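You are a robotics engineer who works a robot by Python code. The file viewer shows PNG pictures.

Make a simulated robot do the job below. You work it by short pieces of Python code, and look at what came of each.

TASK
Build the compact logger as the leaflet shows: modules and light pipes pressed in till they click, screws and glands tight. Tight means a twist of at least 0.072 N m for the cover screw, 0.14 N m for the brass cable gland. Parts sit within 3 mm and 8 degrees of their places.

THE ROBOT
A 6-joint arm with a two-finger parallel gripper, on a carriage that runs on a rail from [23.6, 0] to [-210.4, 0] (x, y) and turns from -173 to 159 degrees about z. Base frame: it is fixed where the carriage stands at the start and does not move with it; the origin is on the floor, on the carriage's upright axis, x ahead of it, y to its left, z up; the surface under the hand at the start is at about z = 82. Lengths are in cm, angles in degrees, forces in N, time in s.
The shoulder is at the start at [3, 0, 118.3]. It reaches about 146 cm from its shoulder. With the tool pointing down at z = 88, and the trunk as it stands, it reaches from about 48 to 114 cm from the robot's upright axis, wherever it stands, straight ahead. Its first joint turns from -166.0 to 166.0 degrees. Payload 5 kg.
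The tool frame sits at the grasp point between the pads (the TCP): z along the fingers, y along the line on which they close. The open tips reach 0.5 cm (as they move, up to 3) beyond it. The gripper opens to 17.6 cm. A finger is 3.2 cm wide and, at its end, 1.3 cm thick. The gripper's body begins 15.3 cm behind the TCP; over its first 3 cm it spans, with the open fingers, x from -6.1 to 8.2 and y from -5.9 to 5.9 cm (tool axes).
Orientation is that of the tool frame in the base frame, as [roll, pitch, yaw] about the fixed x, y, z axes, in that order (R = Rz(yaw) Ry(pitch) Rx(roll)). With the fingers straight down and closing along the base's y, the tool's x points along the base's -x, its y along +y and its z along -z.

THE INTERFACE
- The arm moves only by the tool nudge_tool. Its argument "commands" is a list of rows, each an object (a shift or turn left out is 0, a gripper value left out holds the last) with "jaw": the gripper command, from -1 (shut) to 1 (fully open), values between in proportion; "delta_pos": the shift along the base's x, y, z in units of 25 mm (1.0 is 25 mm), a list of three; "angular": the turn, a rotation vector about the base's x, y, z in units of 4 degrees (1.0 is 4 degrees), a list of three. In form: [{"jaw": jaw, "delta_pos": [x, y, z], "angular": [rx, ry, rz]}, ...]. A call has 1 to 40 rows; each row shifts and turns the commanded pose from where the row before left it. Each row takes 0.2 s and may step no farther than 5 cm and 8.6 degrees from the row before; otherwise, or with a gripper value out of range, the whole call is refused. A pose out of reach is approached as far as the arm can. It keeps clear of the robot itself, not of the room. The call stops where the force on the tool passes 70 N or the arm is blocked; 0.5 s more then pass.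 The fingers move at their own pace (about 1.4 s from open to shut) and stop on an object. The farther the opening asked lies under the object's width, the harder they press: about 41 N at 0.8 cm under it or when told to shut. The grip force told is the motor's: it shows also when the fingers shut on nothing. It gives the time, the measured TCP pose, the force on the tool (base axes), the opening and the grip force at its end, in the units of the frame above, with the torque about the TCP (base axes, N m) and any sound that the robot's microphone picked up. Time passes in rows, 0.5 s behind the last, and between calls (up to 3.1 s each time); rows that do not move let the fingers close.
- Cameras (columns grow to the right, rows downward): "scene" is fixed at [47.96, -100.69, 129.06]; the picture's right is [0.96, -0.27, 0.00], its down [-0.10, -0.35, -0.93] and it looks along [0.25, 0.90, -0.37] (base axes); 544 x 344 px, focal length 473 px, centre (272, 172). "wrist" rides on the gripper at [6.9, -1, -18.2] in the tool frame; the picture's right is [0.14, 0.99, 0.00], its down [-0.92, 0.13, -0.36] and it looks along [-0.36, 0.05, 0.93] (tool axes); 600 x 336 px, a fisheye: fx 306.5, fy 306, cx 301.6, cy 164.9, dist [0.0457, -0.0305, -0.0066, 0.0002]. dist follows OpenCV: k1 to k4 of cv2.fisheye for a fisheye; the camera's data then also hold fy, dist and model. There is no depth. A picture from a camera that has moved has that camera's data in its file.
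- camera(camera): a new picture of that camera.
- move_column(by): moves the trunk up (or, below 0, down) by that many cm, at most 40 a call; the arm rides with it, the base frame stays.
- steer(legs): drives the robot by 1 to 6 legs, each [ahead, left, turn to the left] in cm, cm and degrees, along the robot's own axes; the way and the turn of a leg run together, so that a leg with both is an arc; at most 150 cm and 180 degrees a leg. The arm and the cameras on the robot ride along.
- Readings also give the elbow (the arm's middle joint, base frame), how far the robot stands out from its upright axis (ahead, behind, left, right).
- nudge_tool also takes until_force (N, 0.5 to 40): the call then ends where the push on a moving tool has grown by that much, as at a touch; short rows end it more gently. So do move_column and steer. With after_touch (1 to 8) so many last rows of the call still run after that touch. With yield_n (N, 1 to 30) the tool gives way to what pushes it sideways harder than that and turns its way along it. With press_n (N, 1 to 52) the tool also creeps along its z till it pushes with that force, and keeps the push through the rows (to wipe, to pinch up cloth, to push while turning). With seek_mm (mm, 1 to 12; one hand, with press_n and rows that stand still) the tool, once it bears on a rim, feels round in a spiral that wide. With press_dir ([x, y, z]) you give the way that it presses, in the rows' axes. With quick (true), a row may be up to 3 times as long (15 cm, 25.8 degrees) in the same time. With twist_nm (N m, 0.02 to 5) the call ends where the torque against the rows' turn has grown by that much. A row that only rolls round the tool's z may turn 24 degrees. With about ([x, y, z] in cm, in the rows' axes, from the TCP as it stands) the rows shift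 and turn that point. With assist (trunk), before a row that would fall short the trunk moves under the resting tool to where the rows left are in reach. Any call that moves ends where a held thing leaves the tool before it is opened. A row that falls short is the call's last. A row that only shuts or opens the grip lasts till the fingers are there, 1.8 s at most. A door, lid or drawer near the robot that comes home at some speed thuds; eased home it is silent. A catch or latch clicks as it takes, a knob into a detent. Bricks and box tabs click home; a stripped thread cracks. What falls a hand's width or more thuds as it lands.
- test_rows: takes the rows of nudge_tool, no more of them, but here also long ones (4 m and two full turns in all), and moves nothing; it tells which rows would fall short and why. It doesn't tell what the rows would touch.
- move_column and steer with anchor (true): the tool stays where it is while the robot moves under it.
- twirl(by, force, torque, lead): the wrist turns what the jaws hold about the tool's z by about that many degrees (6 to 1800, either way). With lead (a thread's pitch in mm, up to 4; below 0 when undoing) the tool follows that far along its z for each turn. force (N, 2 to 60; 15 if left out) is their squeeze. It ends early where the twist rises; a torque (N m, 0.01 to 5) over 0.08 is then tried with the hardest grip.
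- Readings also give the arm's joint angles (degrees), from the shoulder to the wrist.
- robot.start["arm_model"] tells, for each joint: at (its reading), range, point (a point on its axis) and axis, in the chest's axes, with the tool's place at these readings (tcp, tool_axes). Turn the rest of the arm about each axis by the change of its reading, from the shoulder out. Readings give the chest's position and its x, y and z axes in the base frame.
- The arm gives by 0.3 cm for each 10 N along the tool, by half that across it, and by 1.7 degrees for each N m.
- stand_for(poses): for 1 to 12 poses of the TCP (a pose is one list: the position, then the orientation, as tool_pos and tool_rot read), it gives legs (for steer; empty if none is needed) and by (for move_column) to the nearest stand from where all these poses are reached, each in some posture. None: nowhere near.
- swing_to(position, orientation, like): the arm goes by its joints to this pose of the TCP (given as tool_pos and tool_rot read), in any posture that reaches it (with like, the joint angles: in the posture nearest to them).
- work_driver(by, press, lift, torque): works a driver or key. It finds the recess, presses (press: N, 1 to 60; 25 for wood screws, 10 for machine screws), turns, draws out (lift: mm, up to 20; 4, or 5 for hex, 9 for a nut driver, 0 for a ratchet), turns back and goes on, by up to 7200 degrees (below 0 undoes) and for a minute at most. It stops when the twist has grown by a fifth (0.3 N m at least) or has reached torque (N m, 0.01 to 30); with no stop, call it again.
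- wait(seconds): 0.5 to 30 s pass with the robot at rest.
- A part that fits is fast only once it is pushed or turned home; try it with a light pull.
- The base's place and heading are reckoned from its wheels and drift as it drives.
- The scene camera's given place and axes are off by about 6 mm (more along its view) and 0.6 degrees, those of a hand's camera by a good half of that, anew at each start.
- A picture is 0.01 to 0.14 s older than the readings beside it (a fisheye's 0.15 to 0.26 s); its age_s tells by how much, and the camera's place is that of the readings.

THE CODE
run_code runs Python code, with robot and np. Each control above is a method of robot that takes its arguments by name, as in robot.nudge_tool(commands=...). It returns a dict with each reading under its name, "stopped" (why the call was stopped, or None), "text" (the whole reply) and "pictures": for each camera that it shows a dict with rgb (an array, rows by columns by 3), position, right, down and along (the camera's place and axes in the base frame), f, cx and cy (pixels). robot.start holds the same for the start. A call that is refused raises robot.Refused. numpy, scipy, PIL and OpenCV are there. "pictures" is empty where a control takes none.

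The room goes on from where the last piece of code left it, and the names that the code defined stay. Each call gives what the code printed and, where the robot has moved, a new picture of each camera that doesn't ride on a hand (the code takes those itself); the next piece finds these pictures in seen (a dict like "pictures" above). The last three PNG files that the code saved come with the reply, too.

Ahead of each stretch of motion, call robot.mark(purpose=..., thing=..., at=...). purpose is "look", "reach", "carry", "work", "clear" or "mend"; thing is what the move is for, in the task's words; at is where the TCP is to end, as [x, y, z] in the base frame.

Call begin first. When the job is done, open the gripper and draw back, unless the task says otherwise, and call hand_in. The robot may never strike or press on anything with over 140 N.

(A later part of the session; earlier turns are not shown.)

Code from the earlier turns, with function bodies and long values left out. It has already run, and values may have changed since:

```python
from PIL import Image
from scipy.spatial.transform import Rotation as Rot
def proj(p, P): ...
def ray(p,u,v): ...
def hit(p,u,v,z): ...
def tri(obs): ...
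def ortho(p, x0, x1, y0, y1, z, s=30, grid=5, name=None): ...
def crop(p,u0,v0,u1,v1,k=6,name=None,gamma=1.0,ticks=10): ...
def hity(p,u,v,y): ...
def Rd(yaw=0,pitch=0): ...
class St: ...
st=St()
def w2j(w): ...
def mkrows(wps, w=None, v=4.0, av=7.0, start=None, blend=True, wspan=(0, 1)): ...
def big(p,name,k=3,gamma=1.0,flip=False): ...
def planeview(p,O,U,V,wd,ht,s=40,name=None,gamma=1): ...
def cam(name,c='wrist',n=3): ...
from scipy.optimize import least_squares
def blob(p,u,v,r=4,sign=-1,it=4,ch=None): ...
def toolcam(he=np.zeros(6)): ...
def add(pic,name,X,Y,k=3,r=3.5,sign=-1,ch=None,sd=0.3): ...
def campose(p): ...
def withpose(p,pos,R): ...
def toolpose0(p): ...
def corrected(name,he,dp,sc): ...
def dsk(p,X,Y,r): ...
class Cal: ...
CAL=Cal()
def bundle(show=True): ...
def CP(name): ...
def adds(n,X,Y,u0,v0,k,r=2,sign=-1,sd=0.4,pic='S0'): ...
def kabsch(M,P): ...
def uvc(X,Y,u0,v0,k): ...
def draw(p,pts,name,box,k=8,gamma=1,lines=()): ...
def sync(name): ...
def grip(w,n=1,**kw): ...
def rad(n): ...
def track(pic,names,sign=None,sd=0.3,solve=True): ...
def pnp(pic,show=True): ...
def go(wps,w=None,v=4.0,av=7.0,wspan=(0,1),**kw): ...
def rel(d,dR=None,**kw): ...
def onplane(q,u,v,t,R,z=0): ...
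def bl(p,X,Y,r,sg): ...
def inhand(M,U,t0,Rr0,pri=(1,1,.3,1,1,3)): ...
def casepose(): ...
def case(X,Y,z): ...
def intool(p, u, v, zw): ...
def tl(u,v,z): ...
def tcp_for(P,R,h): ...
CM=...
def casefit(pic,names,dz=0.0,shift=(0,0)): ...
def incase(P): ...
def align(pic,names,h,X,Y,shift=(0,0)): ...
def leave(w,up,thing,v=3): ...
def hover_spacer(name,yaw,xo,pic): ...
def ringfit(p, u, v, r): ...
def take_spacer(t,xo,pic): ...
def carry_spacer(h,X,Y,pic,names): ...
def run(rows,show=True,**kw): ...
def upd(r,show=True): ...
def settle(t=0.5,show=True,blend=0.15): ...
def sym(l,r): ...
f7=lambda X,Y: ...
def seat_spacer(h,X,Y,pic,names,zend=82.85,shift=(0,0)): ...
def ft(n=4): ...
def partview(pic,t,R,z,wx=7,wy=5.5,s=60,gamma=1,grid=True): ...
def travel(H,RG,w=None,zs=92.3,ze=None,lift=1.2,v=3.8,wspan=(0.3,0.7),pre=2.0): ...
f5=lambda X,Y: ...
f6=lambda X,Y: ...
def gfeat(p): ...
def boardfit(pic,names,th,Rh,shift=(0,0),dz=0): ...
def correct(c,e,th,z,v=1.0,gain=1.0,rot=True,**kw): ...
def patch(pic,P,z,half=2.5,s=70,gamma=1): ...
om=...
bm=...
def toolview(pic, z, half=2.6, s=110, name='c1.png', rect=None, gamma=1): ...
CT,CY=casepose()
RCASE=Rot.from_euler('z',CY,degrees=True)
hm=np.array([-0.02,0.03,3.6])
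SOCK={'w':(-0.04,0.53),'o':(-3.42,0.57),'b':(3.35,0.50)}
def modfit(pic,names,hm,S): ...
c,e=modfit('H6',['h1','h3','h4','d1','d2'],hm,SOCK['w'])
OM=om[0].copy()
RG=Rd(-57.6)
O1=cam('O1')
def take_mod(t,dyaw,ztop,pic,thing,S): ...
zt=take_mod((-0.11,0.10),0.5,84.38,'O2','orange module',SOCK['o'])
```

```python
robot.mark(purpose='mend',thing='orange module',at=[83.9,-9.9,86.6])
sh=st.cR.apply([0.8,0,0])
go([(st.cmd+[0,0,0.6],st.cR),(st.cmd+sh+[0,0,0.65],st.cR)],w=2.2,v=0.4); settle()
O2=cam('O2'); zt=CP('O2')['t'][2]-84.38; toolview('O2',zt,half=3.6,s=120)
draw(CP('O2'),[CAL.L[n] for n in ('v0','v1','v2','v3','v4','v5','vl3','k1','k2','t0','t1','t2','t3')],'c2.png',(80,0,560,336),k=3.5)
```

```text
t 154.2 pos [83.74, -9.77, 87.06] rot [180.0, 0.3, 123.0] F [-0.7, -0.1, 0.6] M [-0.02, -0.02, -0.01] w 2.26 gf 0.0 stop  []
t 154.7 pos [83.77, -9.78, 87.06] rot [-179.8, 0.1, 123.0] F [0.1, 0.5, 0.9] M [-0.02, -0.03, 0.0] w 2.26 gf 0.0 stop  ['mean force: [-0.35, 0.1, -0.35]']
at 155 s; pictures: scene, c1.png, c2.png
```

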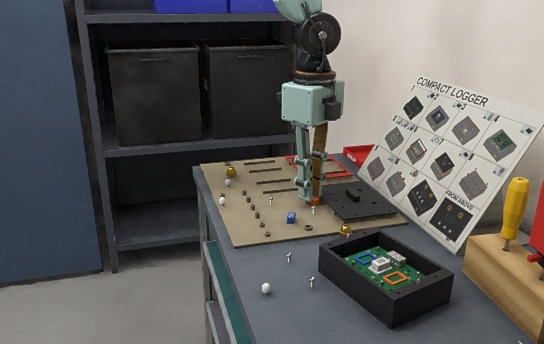

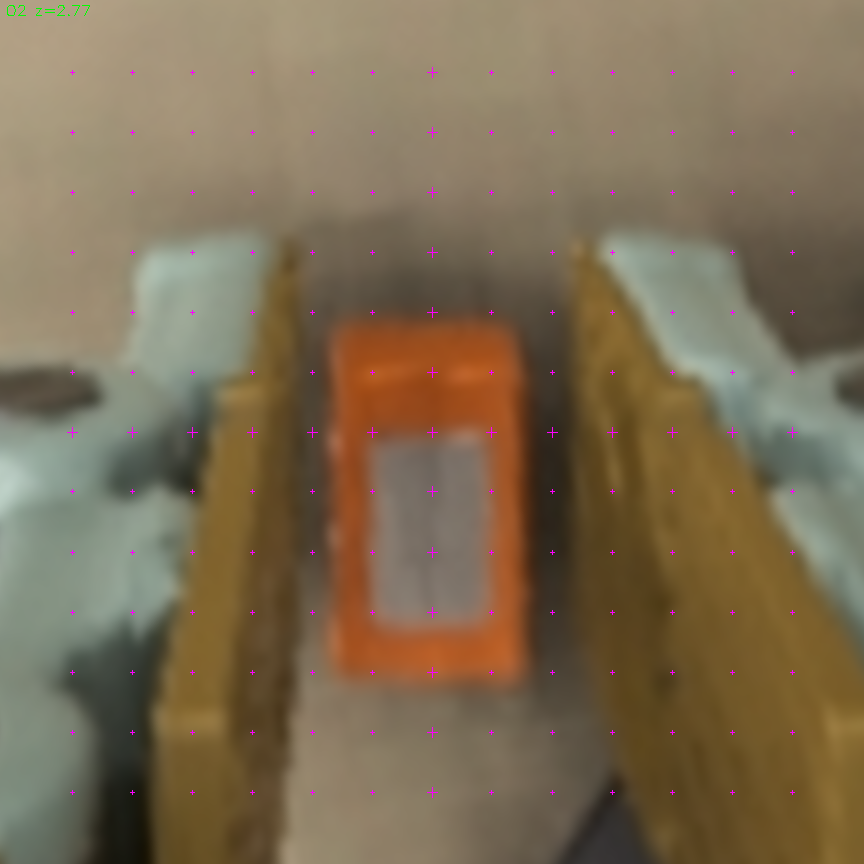

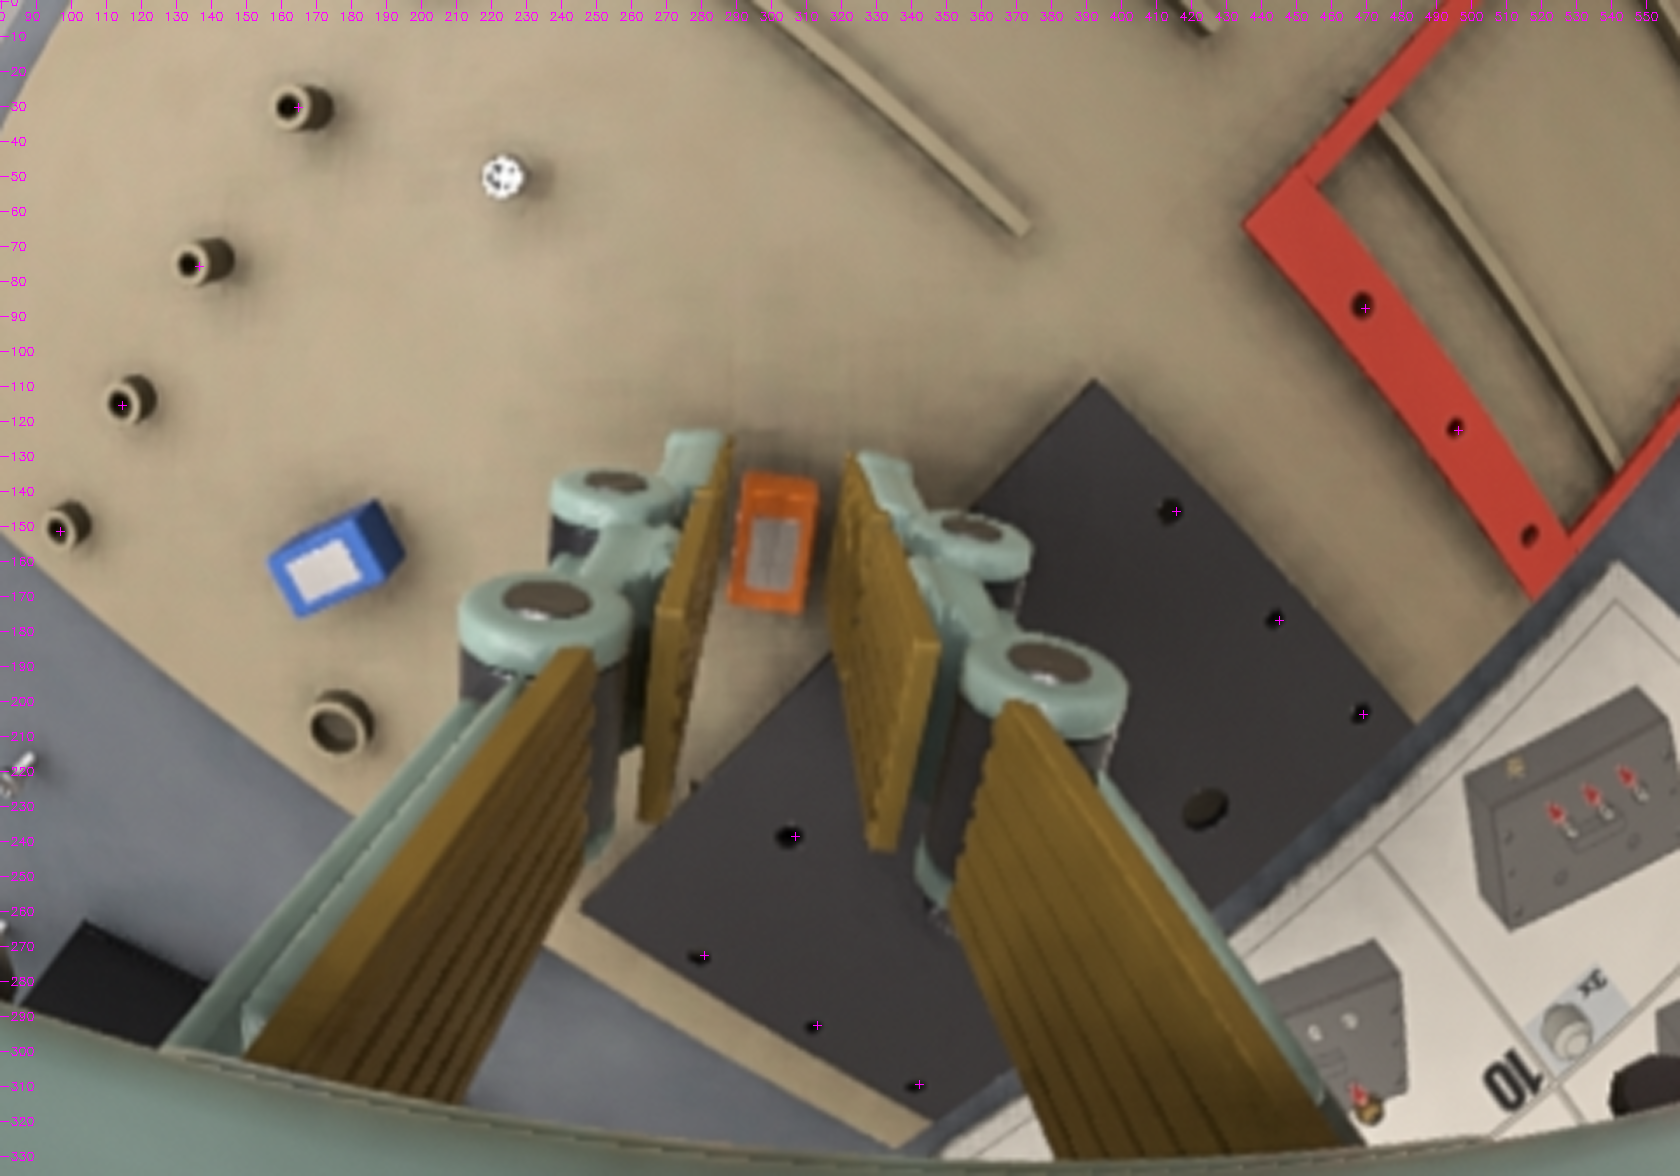

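```python
rel([0,0,86.52-st.cmd[2]],v=0.3,until_force=3)
if not st.last['stopped']:
    robot.mark(purpose='carry',thing='orange module',at=case(*SOCK['o'],89.3).tolist())
    grip(0.6); cam('O3'); zt=CP('O3')['t'][2]-84.38; toolview('O3',zt,s=160,rect=(-.8,0,0,2.6,1.6))
```

```text
t 155.8 pos [83.91, -9.77, 86.54] rot [-179.8, 0.1, 123.0] F [0.1, -1.1, -0.1] M [-0.02, -0.04, 0.02] w 2.26 gf 0.0 stop  []
t 156.6 pos [83.77, -9.71, 86.42] rot [-179.8, 0.2, 123.0] F [0.2, -1.0, -0.3] M [0.0, -0.01, 0.02] w 1.6 gf 37.7 stop  ['mean force: [-0.11, 0.06, -0.03]']
at 157 s; pictures: scene, c1.png
```

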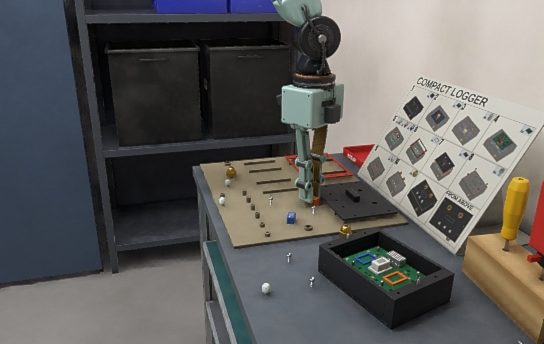

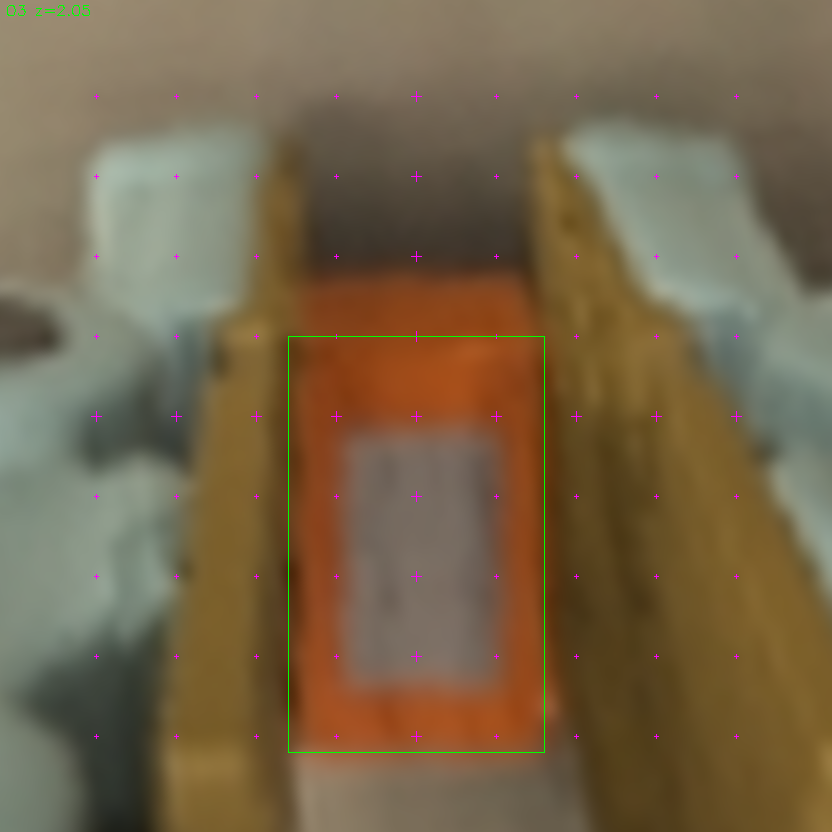

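```python
RM=Rd(CY-90.5)
def carry_mod(hm,S,pic,names,mid):
    T=tcp_for(case(*S,86.9),RM,hm)+[0,-0.08,0]; c0=st.cmd.copy(); u=T-c0; u[2]=0; u/=np.linalg.norm(u)
    go([(c0+[0,0,4],st.cR),(np.r_[(c0+u*4)[:2],93.3],Rd(mid)),(np.r_[(T-u*2.5)[:2],93.5],RM),(T+[0,0,1.6],RM),(T,RM)],v=3.3,show=False); settle(show=False)
    cam(pic); c,e=modfit(pic,names,hm,S)
    correct(c,e,hm,86.4,v=0.3,gain=0.8,show=False); settle(show=False)
    cam(pic+'b'); c,e=modfit(pic+'b',names,hm,S)
    draw(CP(pic+'b'),[case(*CM[n]) for n in CM],'c2.png',(100,20,500,240),k=4,gamma=.7)
    Image.fromarray(partview(pic+'b',case(S[0],0,0),RCASE,86.12,wx=4,wy=3.5,s=140)).save('c1.png'); return c,e
hm=np.array([-0.9,0.04,3.57])
c,e=carry_mod(hm,SOCK['o'],'O4',['h1','h2','h3','d1'],-48)
```

```text
O4 dp [-0.079  0.168  0.005  0.003  0.003  0.098] res {'h1': [0.0, -0.0], 'h2': [0.1, -0.0], 'h3': [-0.0, 0.0], 'd1': [-0.1, 0.1]}
off [-0.01  -0.094 86.739] angles [-179.707    0.215    0.114]
O4b dp [-0.062  0.086  0.043  0.024  0.    -0.011] res {'h1': [0.0, -0.0], 'h2': [0.0, 0.1], 'h3': [-0.0, -0.0], 'd1': [0.1, -0.0]}
off [ 0.062  0.037 86.465] angles [-179.728    0.185    0.042]
at 162 s; pictures: scene, c2.png, c1.png
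```

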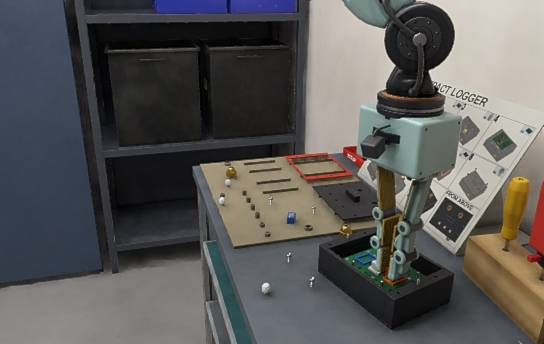

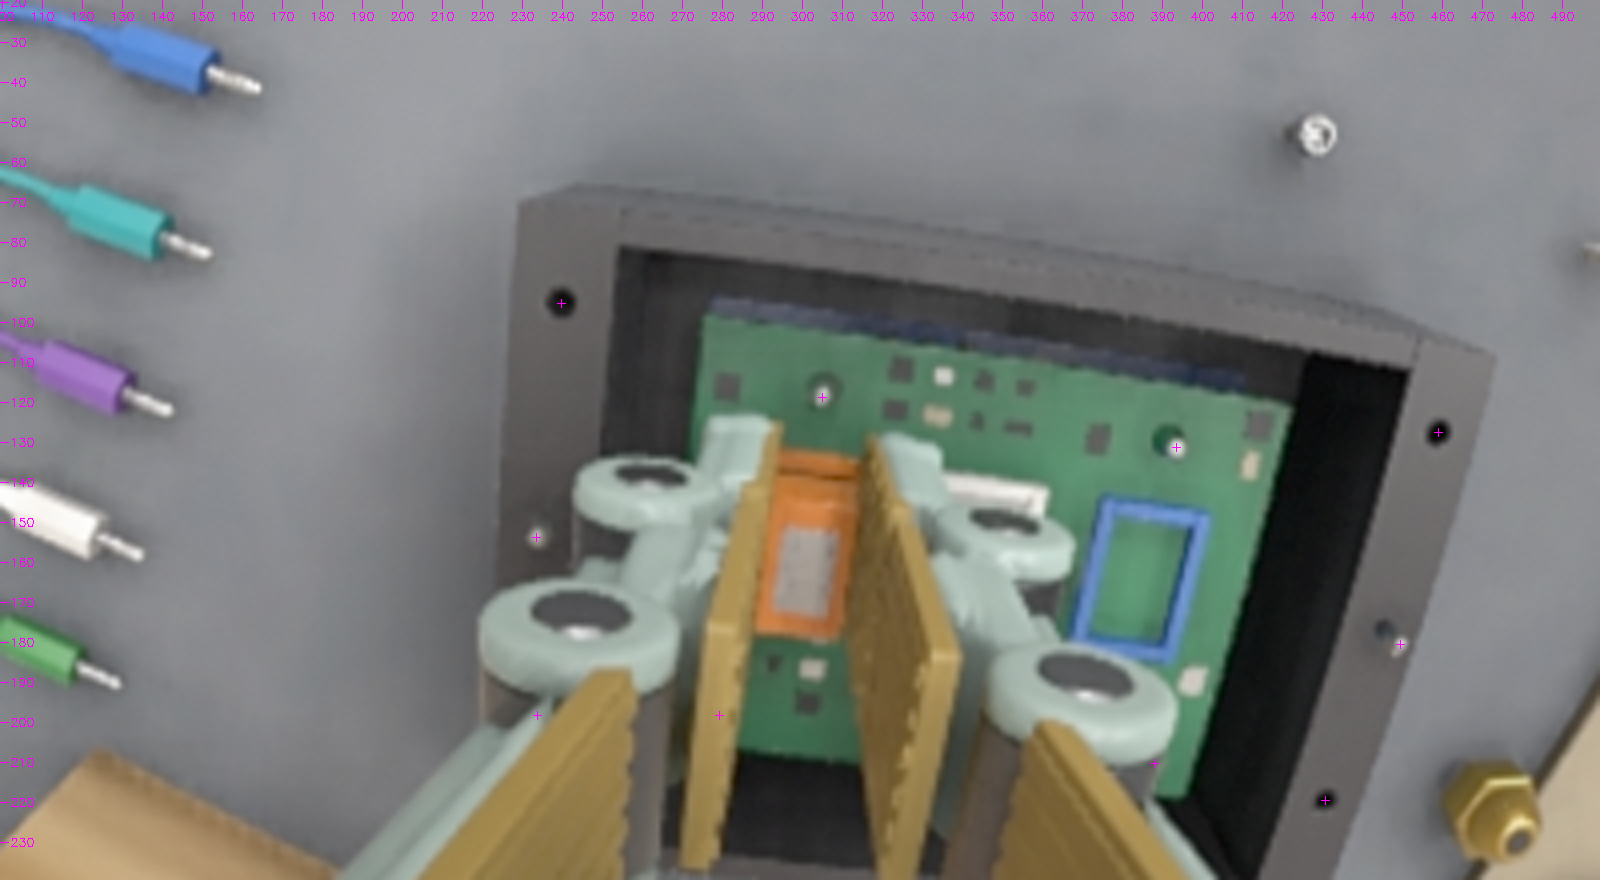

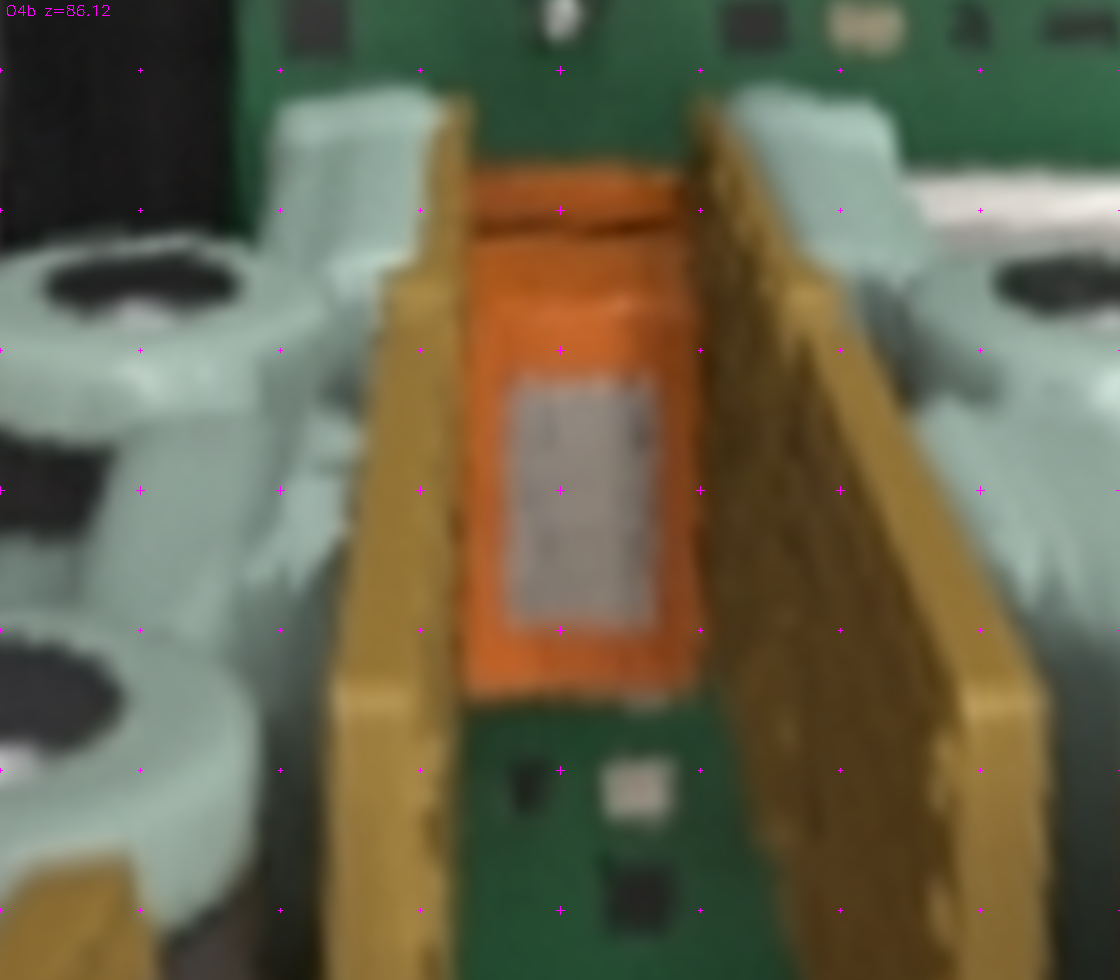

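```python
robot.mark(purpose='work',thing='orange module',at=case(*SOCK['o'],89.2).tolist())
c[1]+=0.03
correct(c,e,hm,85.3,v=0.2,gain=0.6,rot=False,until_force=8); settle()
cam('O5'); c,e=modfit('O5',['h1','h2','h3','d1'],hm,SOCK['o'])
Image.fromarray(partview('O5',case(-3.42,0,0),RCASE,86.12,wx=4,wy=3.5,s=140)).save('c1.png')
```

```text
t 164.0 pos [84.09, -46.11, 89.35] rot [-179.6, 0.2, -164.8] F [0.4, -0.1, 5.8] M [0.05, 0.02, 0.03] w 1.6 gf 37.5 stop  ['heard: snap']
t 164.5 pos [84.09, -46.12, 89.35] rot [-179.7, 0.4, -164.8] F [1.0, -0.2, 5.5] M [0.06, -0.05, 0.02] w 1.6 gf 37.3 stop  ['mean force: [0.6, -0.2, 5.37]']
O5 dp [-0.006  0.133 -0.069 -0.017  0.003 -0.071] res {'h1': [-0.0, 0.1], 'h2': [0.0, -0.1], 'h3': [0.1, -0.0], 'd1': [-0.1, 0.1]}
off [ 0.028 -0.04  85.653] angles [-179.746    0.312    0.11 ]
at 165 s; pictures: scene, c1.png
```

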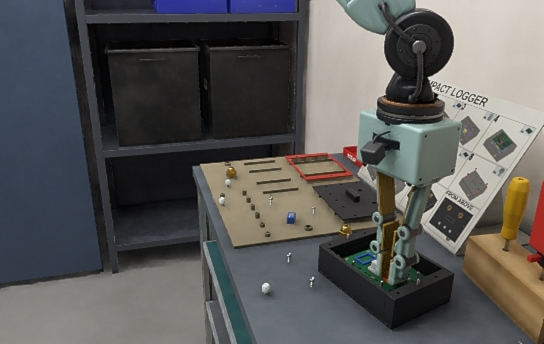

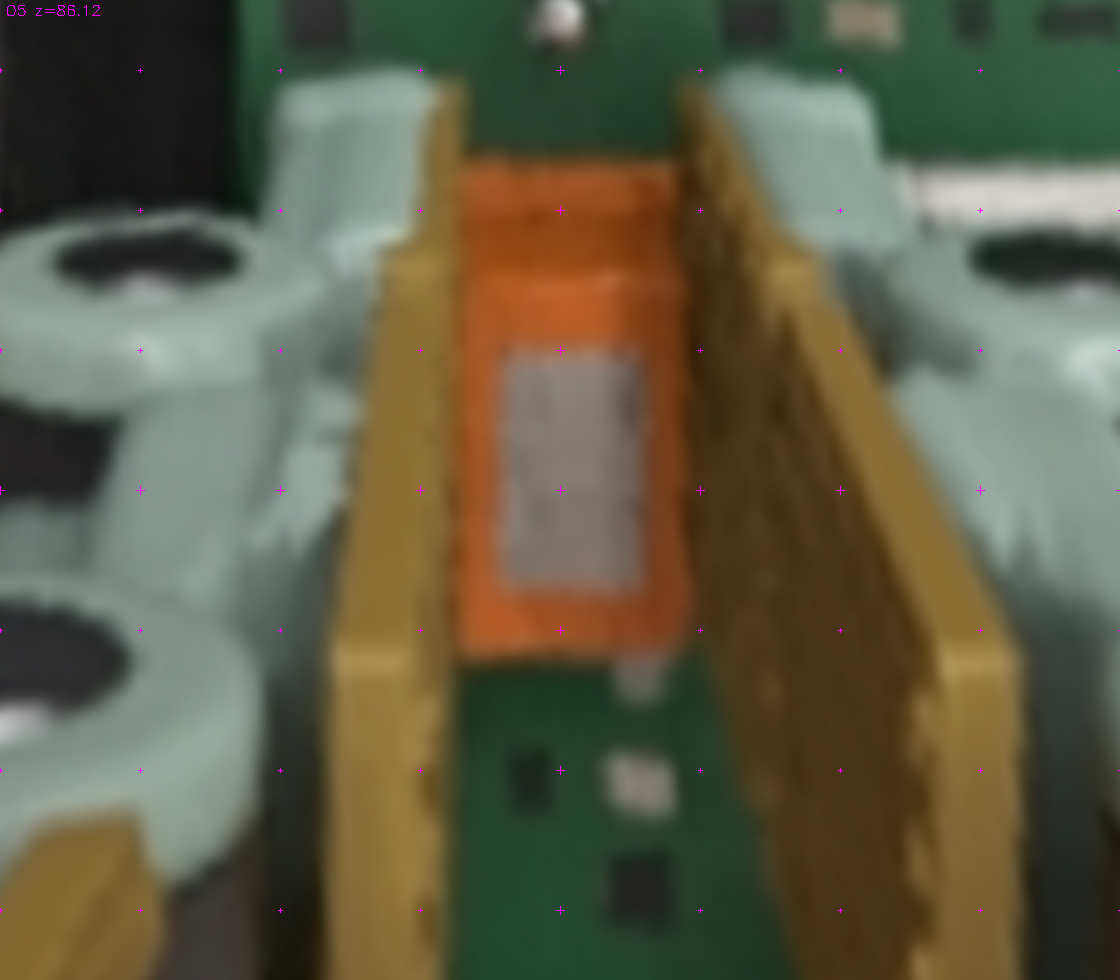

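```python
def release(w,up,thing):
    robot.mark(purpose='clear',thing=thing,at=(st.cmd+[0,0,4]).tolist())
    return run([dict(jaw=st.jaw,delta_pos=[0,0,up/2.5],angular=[0,0,0]),dict(jaw=w2j(w),delta_pos=[0,0,0],angular=[0,0,0])])
release(2.0,0.17,'orange module')
BM=bm[0].copy(); RG=Rd(63)
robot.mark(purpose='reach',thing='blue module',at=[BM[0],BM[1],86.5])
travel(np.array([BM[0],BM[1],88.4]),RG,w=3.0)
U1=cam('U1'); big(U1,'c2.png',gamma=.8); zt=CP('U1')['t'][2]-84.4; toolview('U1',zt,s=160); print(st.cmd)
```

```text
t 165.2 pos [84.16, -45.99, 89.08] rot [-179.8, 0.3, -164.8] F [0.6, -0.2, 0.5] M [0.01, -0.01, 0.03] w 2.0 gf 0.1 stop  []
t 168.8 pos [76.97, -16.9, 88.34] rot [-179.8, 0.0, -117.2] F [-0.5, -0.8, 0.8] M [0.0, 0.0, 0.0] w 2.96 gf 0.0 stop  ['mean force: [0.08, 0.05, 0.04]']
[ 76.971 -17.119  88.391]
at 169 s; pictures: scene, c2.png, c1.png
```

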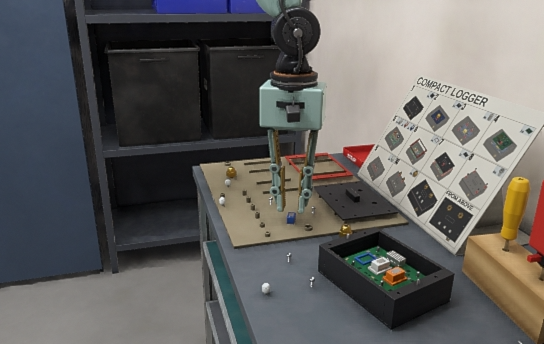

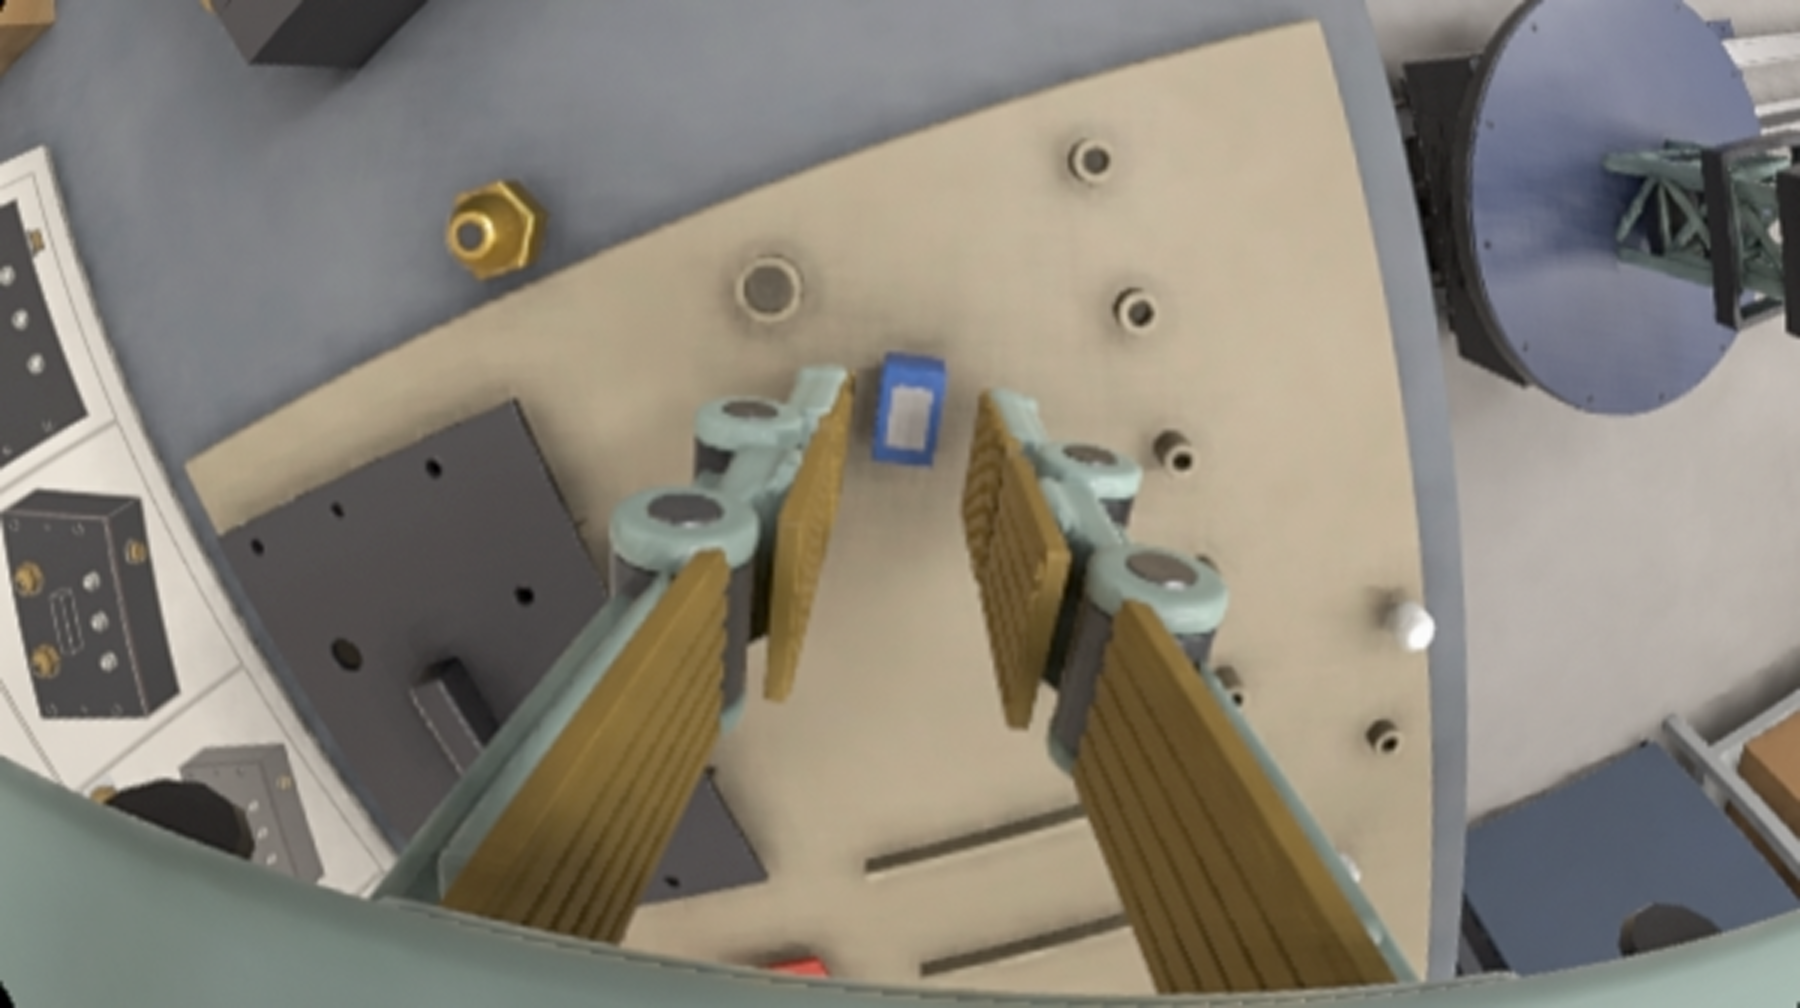

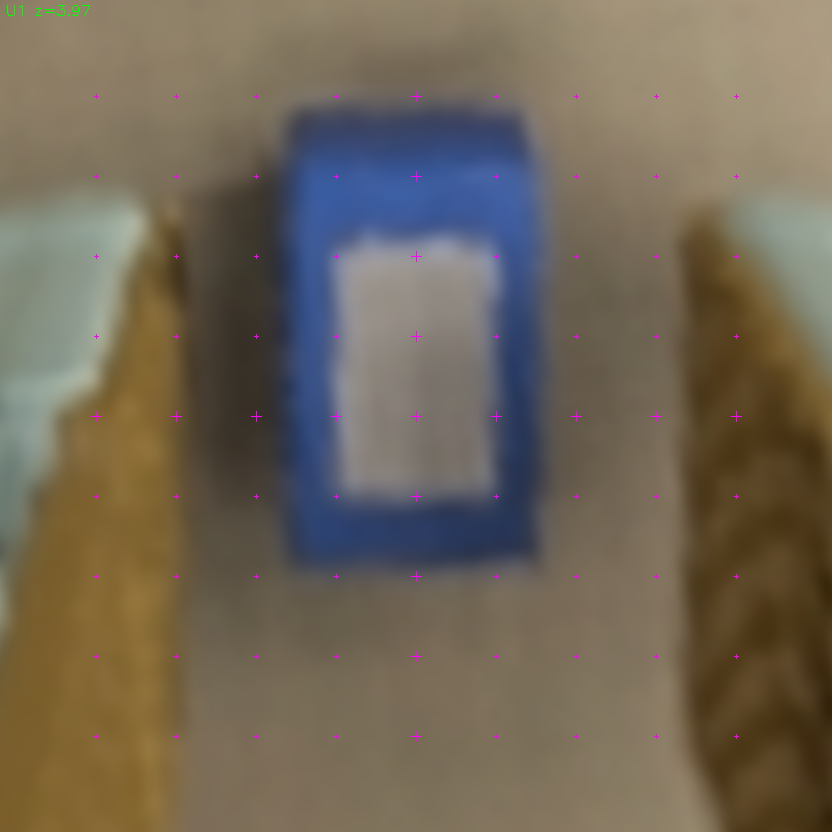

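```python
zt=take_mod((0.2,0.0),0.0,84.40,'U2','blue module',SOCK['b'])
```

```text
t 170.1 pos [76.88, -17.27, 86.43] rot [-179.9, -0.1, -117.2] F [0.2, 0.1, 0.2] M [-0.02, 0.07, 0.03] w 2.59 gf 0.0 stop  []
t 170.8 pos [76.95, -17.16, 86.55] rot [-179.9, -0.1, -117.2] F [0.2, -0.3, 1.4] M [0.03, -0.01, 0.03] w 1.61 gf 37.6 stop  ['mean force: [-0.29, -0.12, 0.69]']
at 171 s; pictures: scene, c1.png
```

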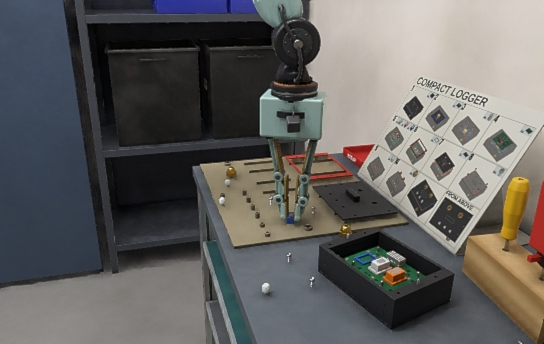

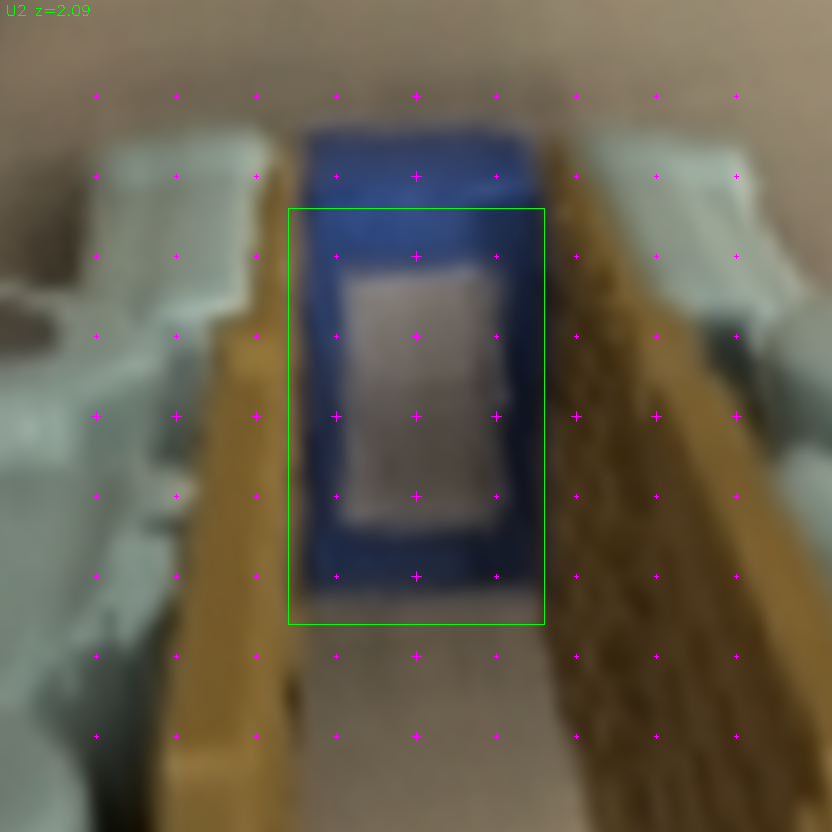

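```python
hm=np.array([0.15,0.04,3.59])
c,e=carry_mod(hm,SOCK['b'],'U3',['h1','h3','h4','d2'],55)
```

```text
U3 dp [ 0.064  0.09   0.029 -0.008 -0.012 -0.008] res {'h1': [0.0, 0.0], 'h3': [0.0, -0.1], 'h4': [-0.0, 0.1], 'd2': [-0.0, -0.1]}
off [ 0.108 -0.09  86.734] angles [-179.805    0.036    0.059]
U3b dp [-0.058  0.131  0.034 -0.003  0.013  0.024] res {'h1': [0.1, -0.0], 'h3': [-0.0, 0.1], 'h4': [-0.0, -0.1], 'd2': [-0.1, 0.0]}
off [ 0.018 -0.045 86.56 ] angles [-179.868    0.112    0.062]
at 175 s; pictures: scene, c2.png, c1.png
```

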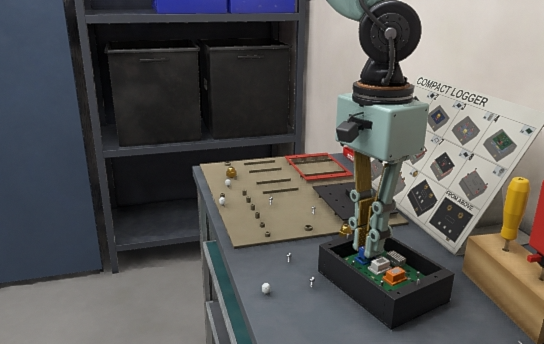

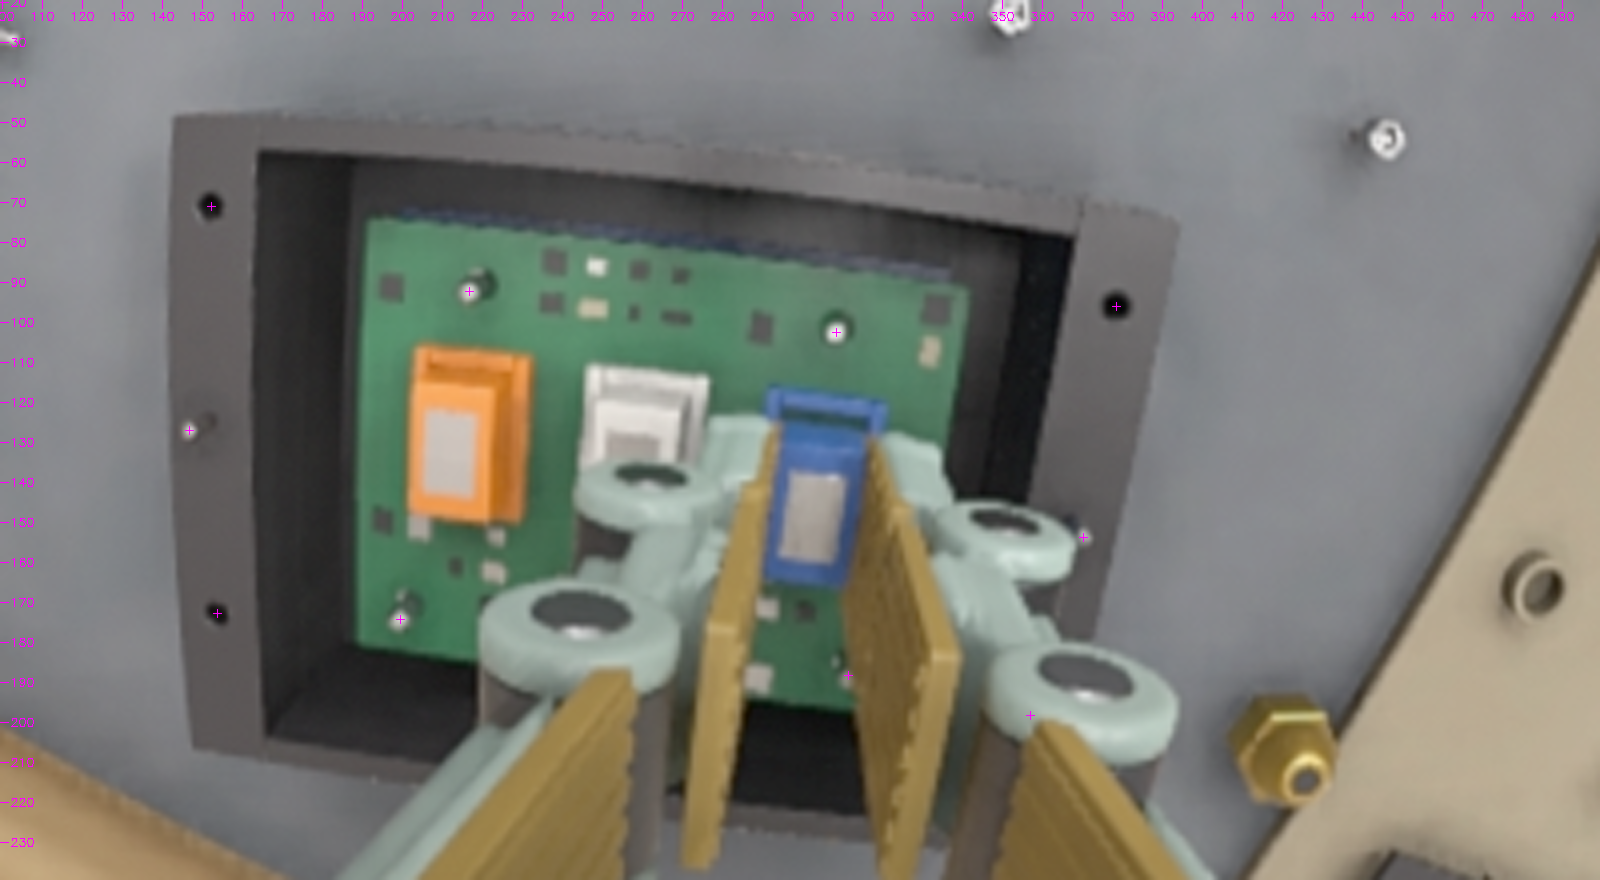

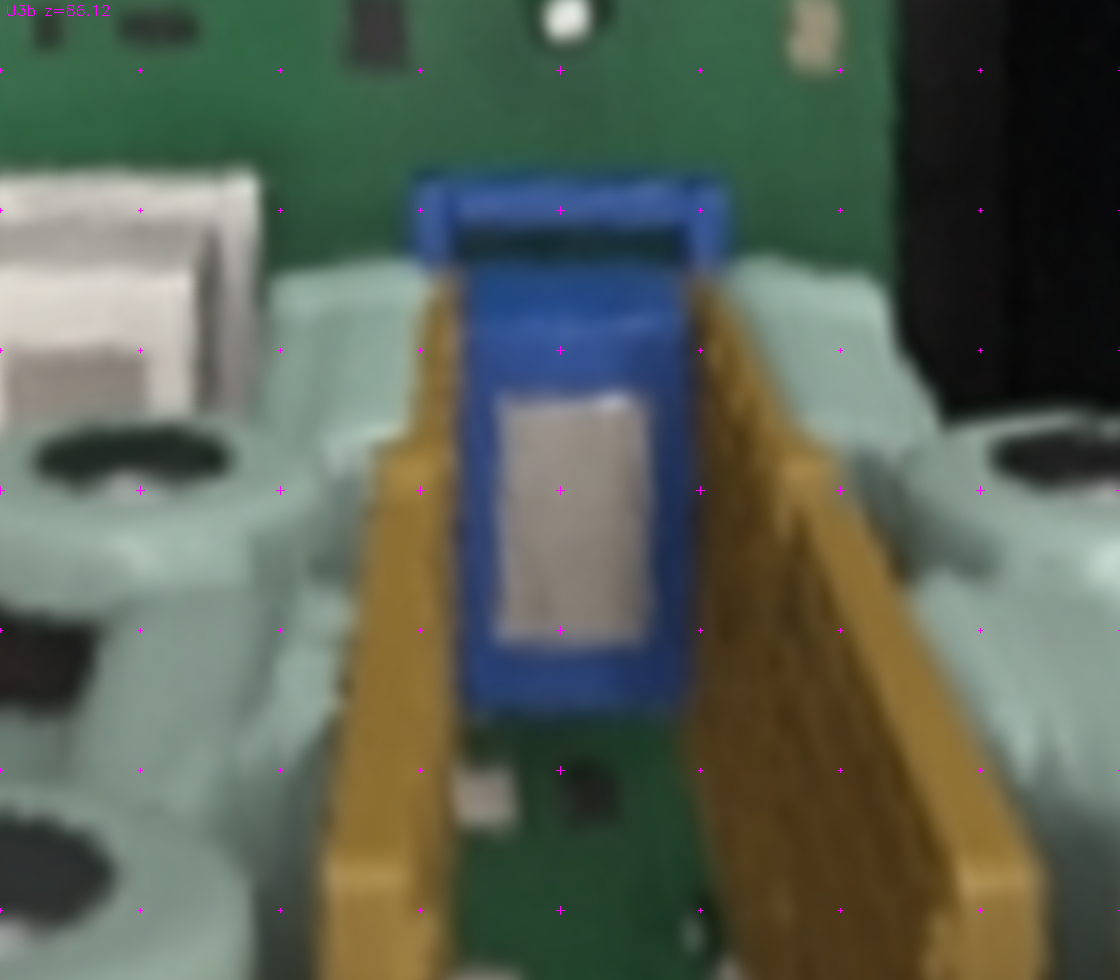

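```python
robot.mark(purpose='work',thing='blue module',at=case(*SOCK['b'],89.2).tolist())
c[0]-=0.08; c[1]+=0.02
correct(c,e,hm,85.35,v=0.2,gain=0.7,rot=False,until_force=8); settle()
cam('U4'); c,e=modfit('U4',['h1','h3','h4','d2'],hm,SOCK['b'])
Image.fromarray(partview('U4',case(0,0,0),RCASE,86.12,wx=7,wy=5,s=100)).save('c1.png')
```

```text
t 177.8 pos [83.24, -39.07, 89.27] rot [-179.8, -0.1, -164.9] F [1.9, -1.2, 0.5] M [0.02, -0.03, 0.01] w 1.61 gf 37.3 stop stopped in row 9: the force on the tool changed by as much as was aske ['heard: snap']
t 178.3 pos [83.24, -39.08, 89.27] rot [-179.8, -0.1, -164.9] F [0.8, -0.5, -0.4] M [0.04, 0.0, 0.01] w 1.61 gf 37.1 stop  ['mean force: [0.11, 0.05, 0.33]']
U4 dp [ 0.011  0.012  0.078 -0.024  0.004  0.07 ] res {'h1': [0.1, -0.0], 'h3': [-0.1, -0.0], 'h4': [-0.0, 0.0], 'd2': [0.1, 0.1]}
off [ 0.081  0.022 85.764] angles [-179.901    0.026    0.061]
at 178 s; pictures: scene, c1.png
```

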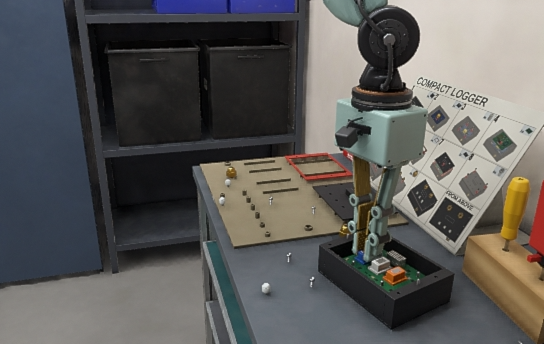

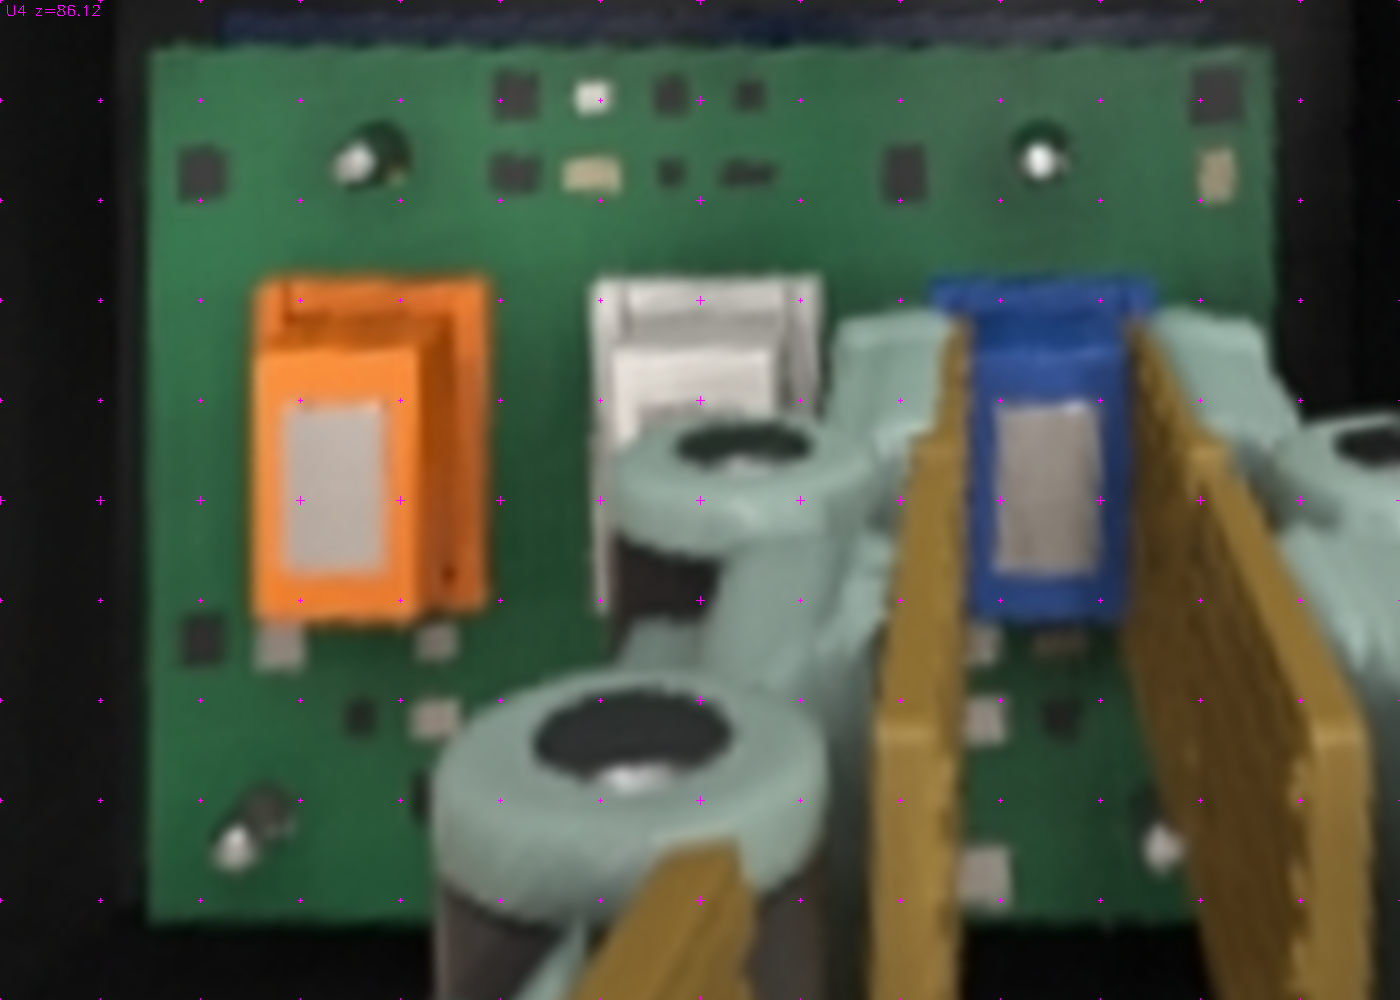

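```python
tc=toolcam(CAL.he)
def tipz(pts,w):
    s=least_squares(lambda z:np.ravel([proj(tc,[sx*1.59,sg*w/2,z[0]])-np.array(uv) for uv,sg,sx in pts]),[1.5]); return s.x[0].round(2),np.abs(s.fun).max().round(2)
f3=lambda X,Y:((X+.5)/3-.5,(Y+.5)/3-.5)
print(tipz([(f3(660,356),-1,1),(f3(657,472),-1,-1),(f3(1173,424),1,1),(f3(1141,544),1,-1)],12.02),CAL.zt)
GK=np.array([[8.1,-3.2,0],[8.1,.8,0],[8.1,4.8,0],[-8.1,-3.2,0],[-8.1,.8,0]])
tk,Rk,e=kabsch(GK,[CAL.L[n] for n in ('k1','k2','k3','k4','k5')]); print(tk,Rk.as_euler('xyz',degrees=True),np.abs(e).max())
Rk=Rot.from_euler('z',Rk.as_euler('xyz')[2])
Image.fromarray(np.vstack([partview(p_,tk,Rk,0,wx=11,wy=8,s=50) for p_ in ('B1','L1')])).save('c1.png')
draw(CP('S0'),[tk+Rk.apply([9,y,z]) for y in (-6.4,6.4) for z in (0,-.3,-1.0,-1.3)],'c2.png',(280,145,365,195),k=18)
```

```text
(np.float64(2.24), np.float64(2.87)) {2.2: np.float64(2.6908519060170586), 6.02: np.float64(2.784606464747757), 17.59: np.float64(0.30903056458368333)}
[93.369 10.257 83.867] [ -0.064   0.099 -89.937] 0.01391416331807882
at 178 s; pictures: c1.png, c2.png
```

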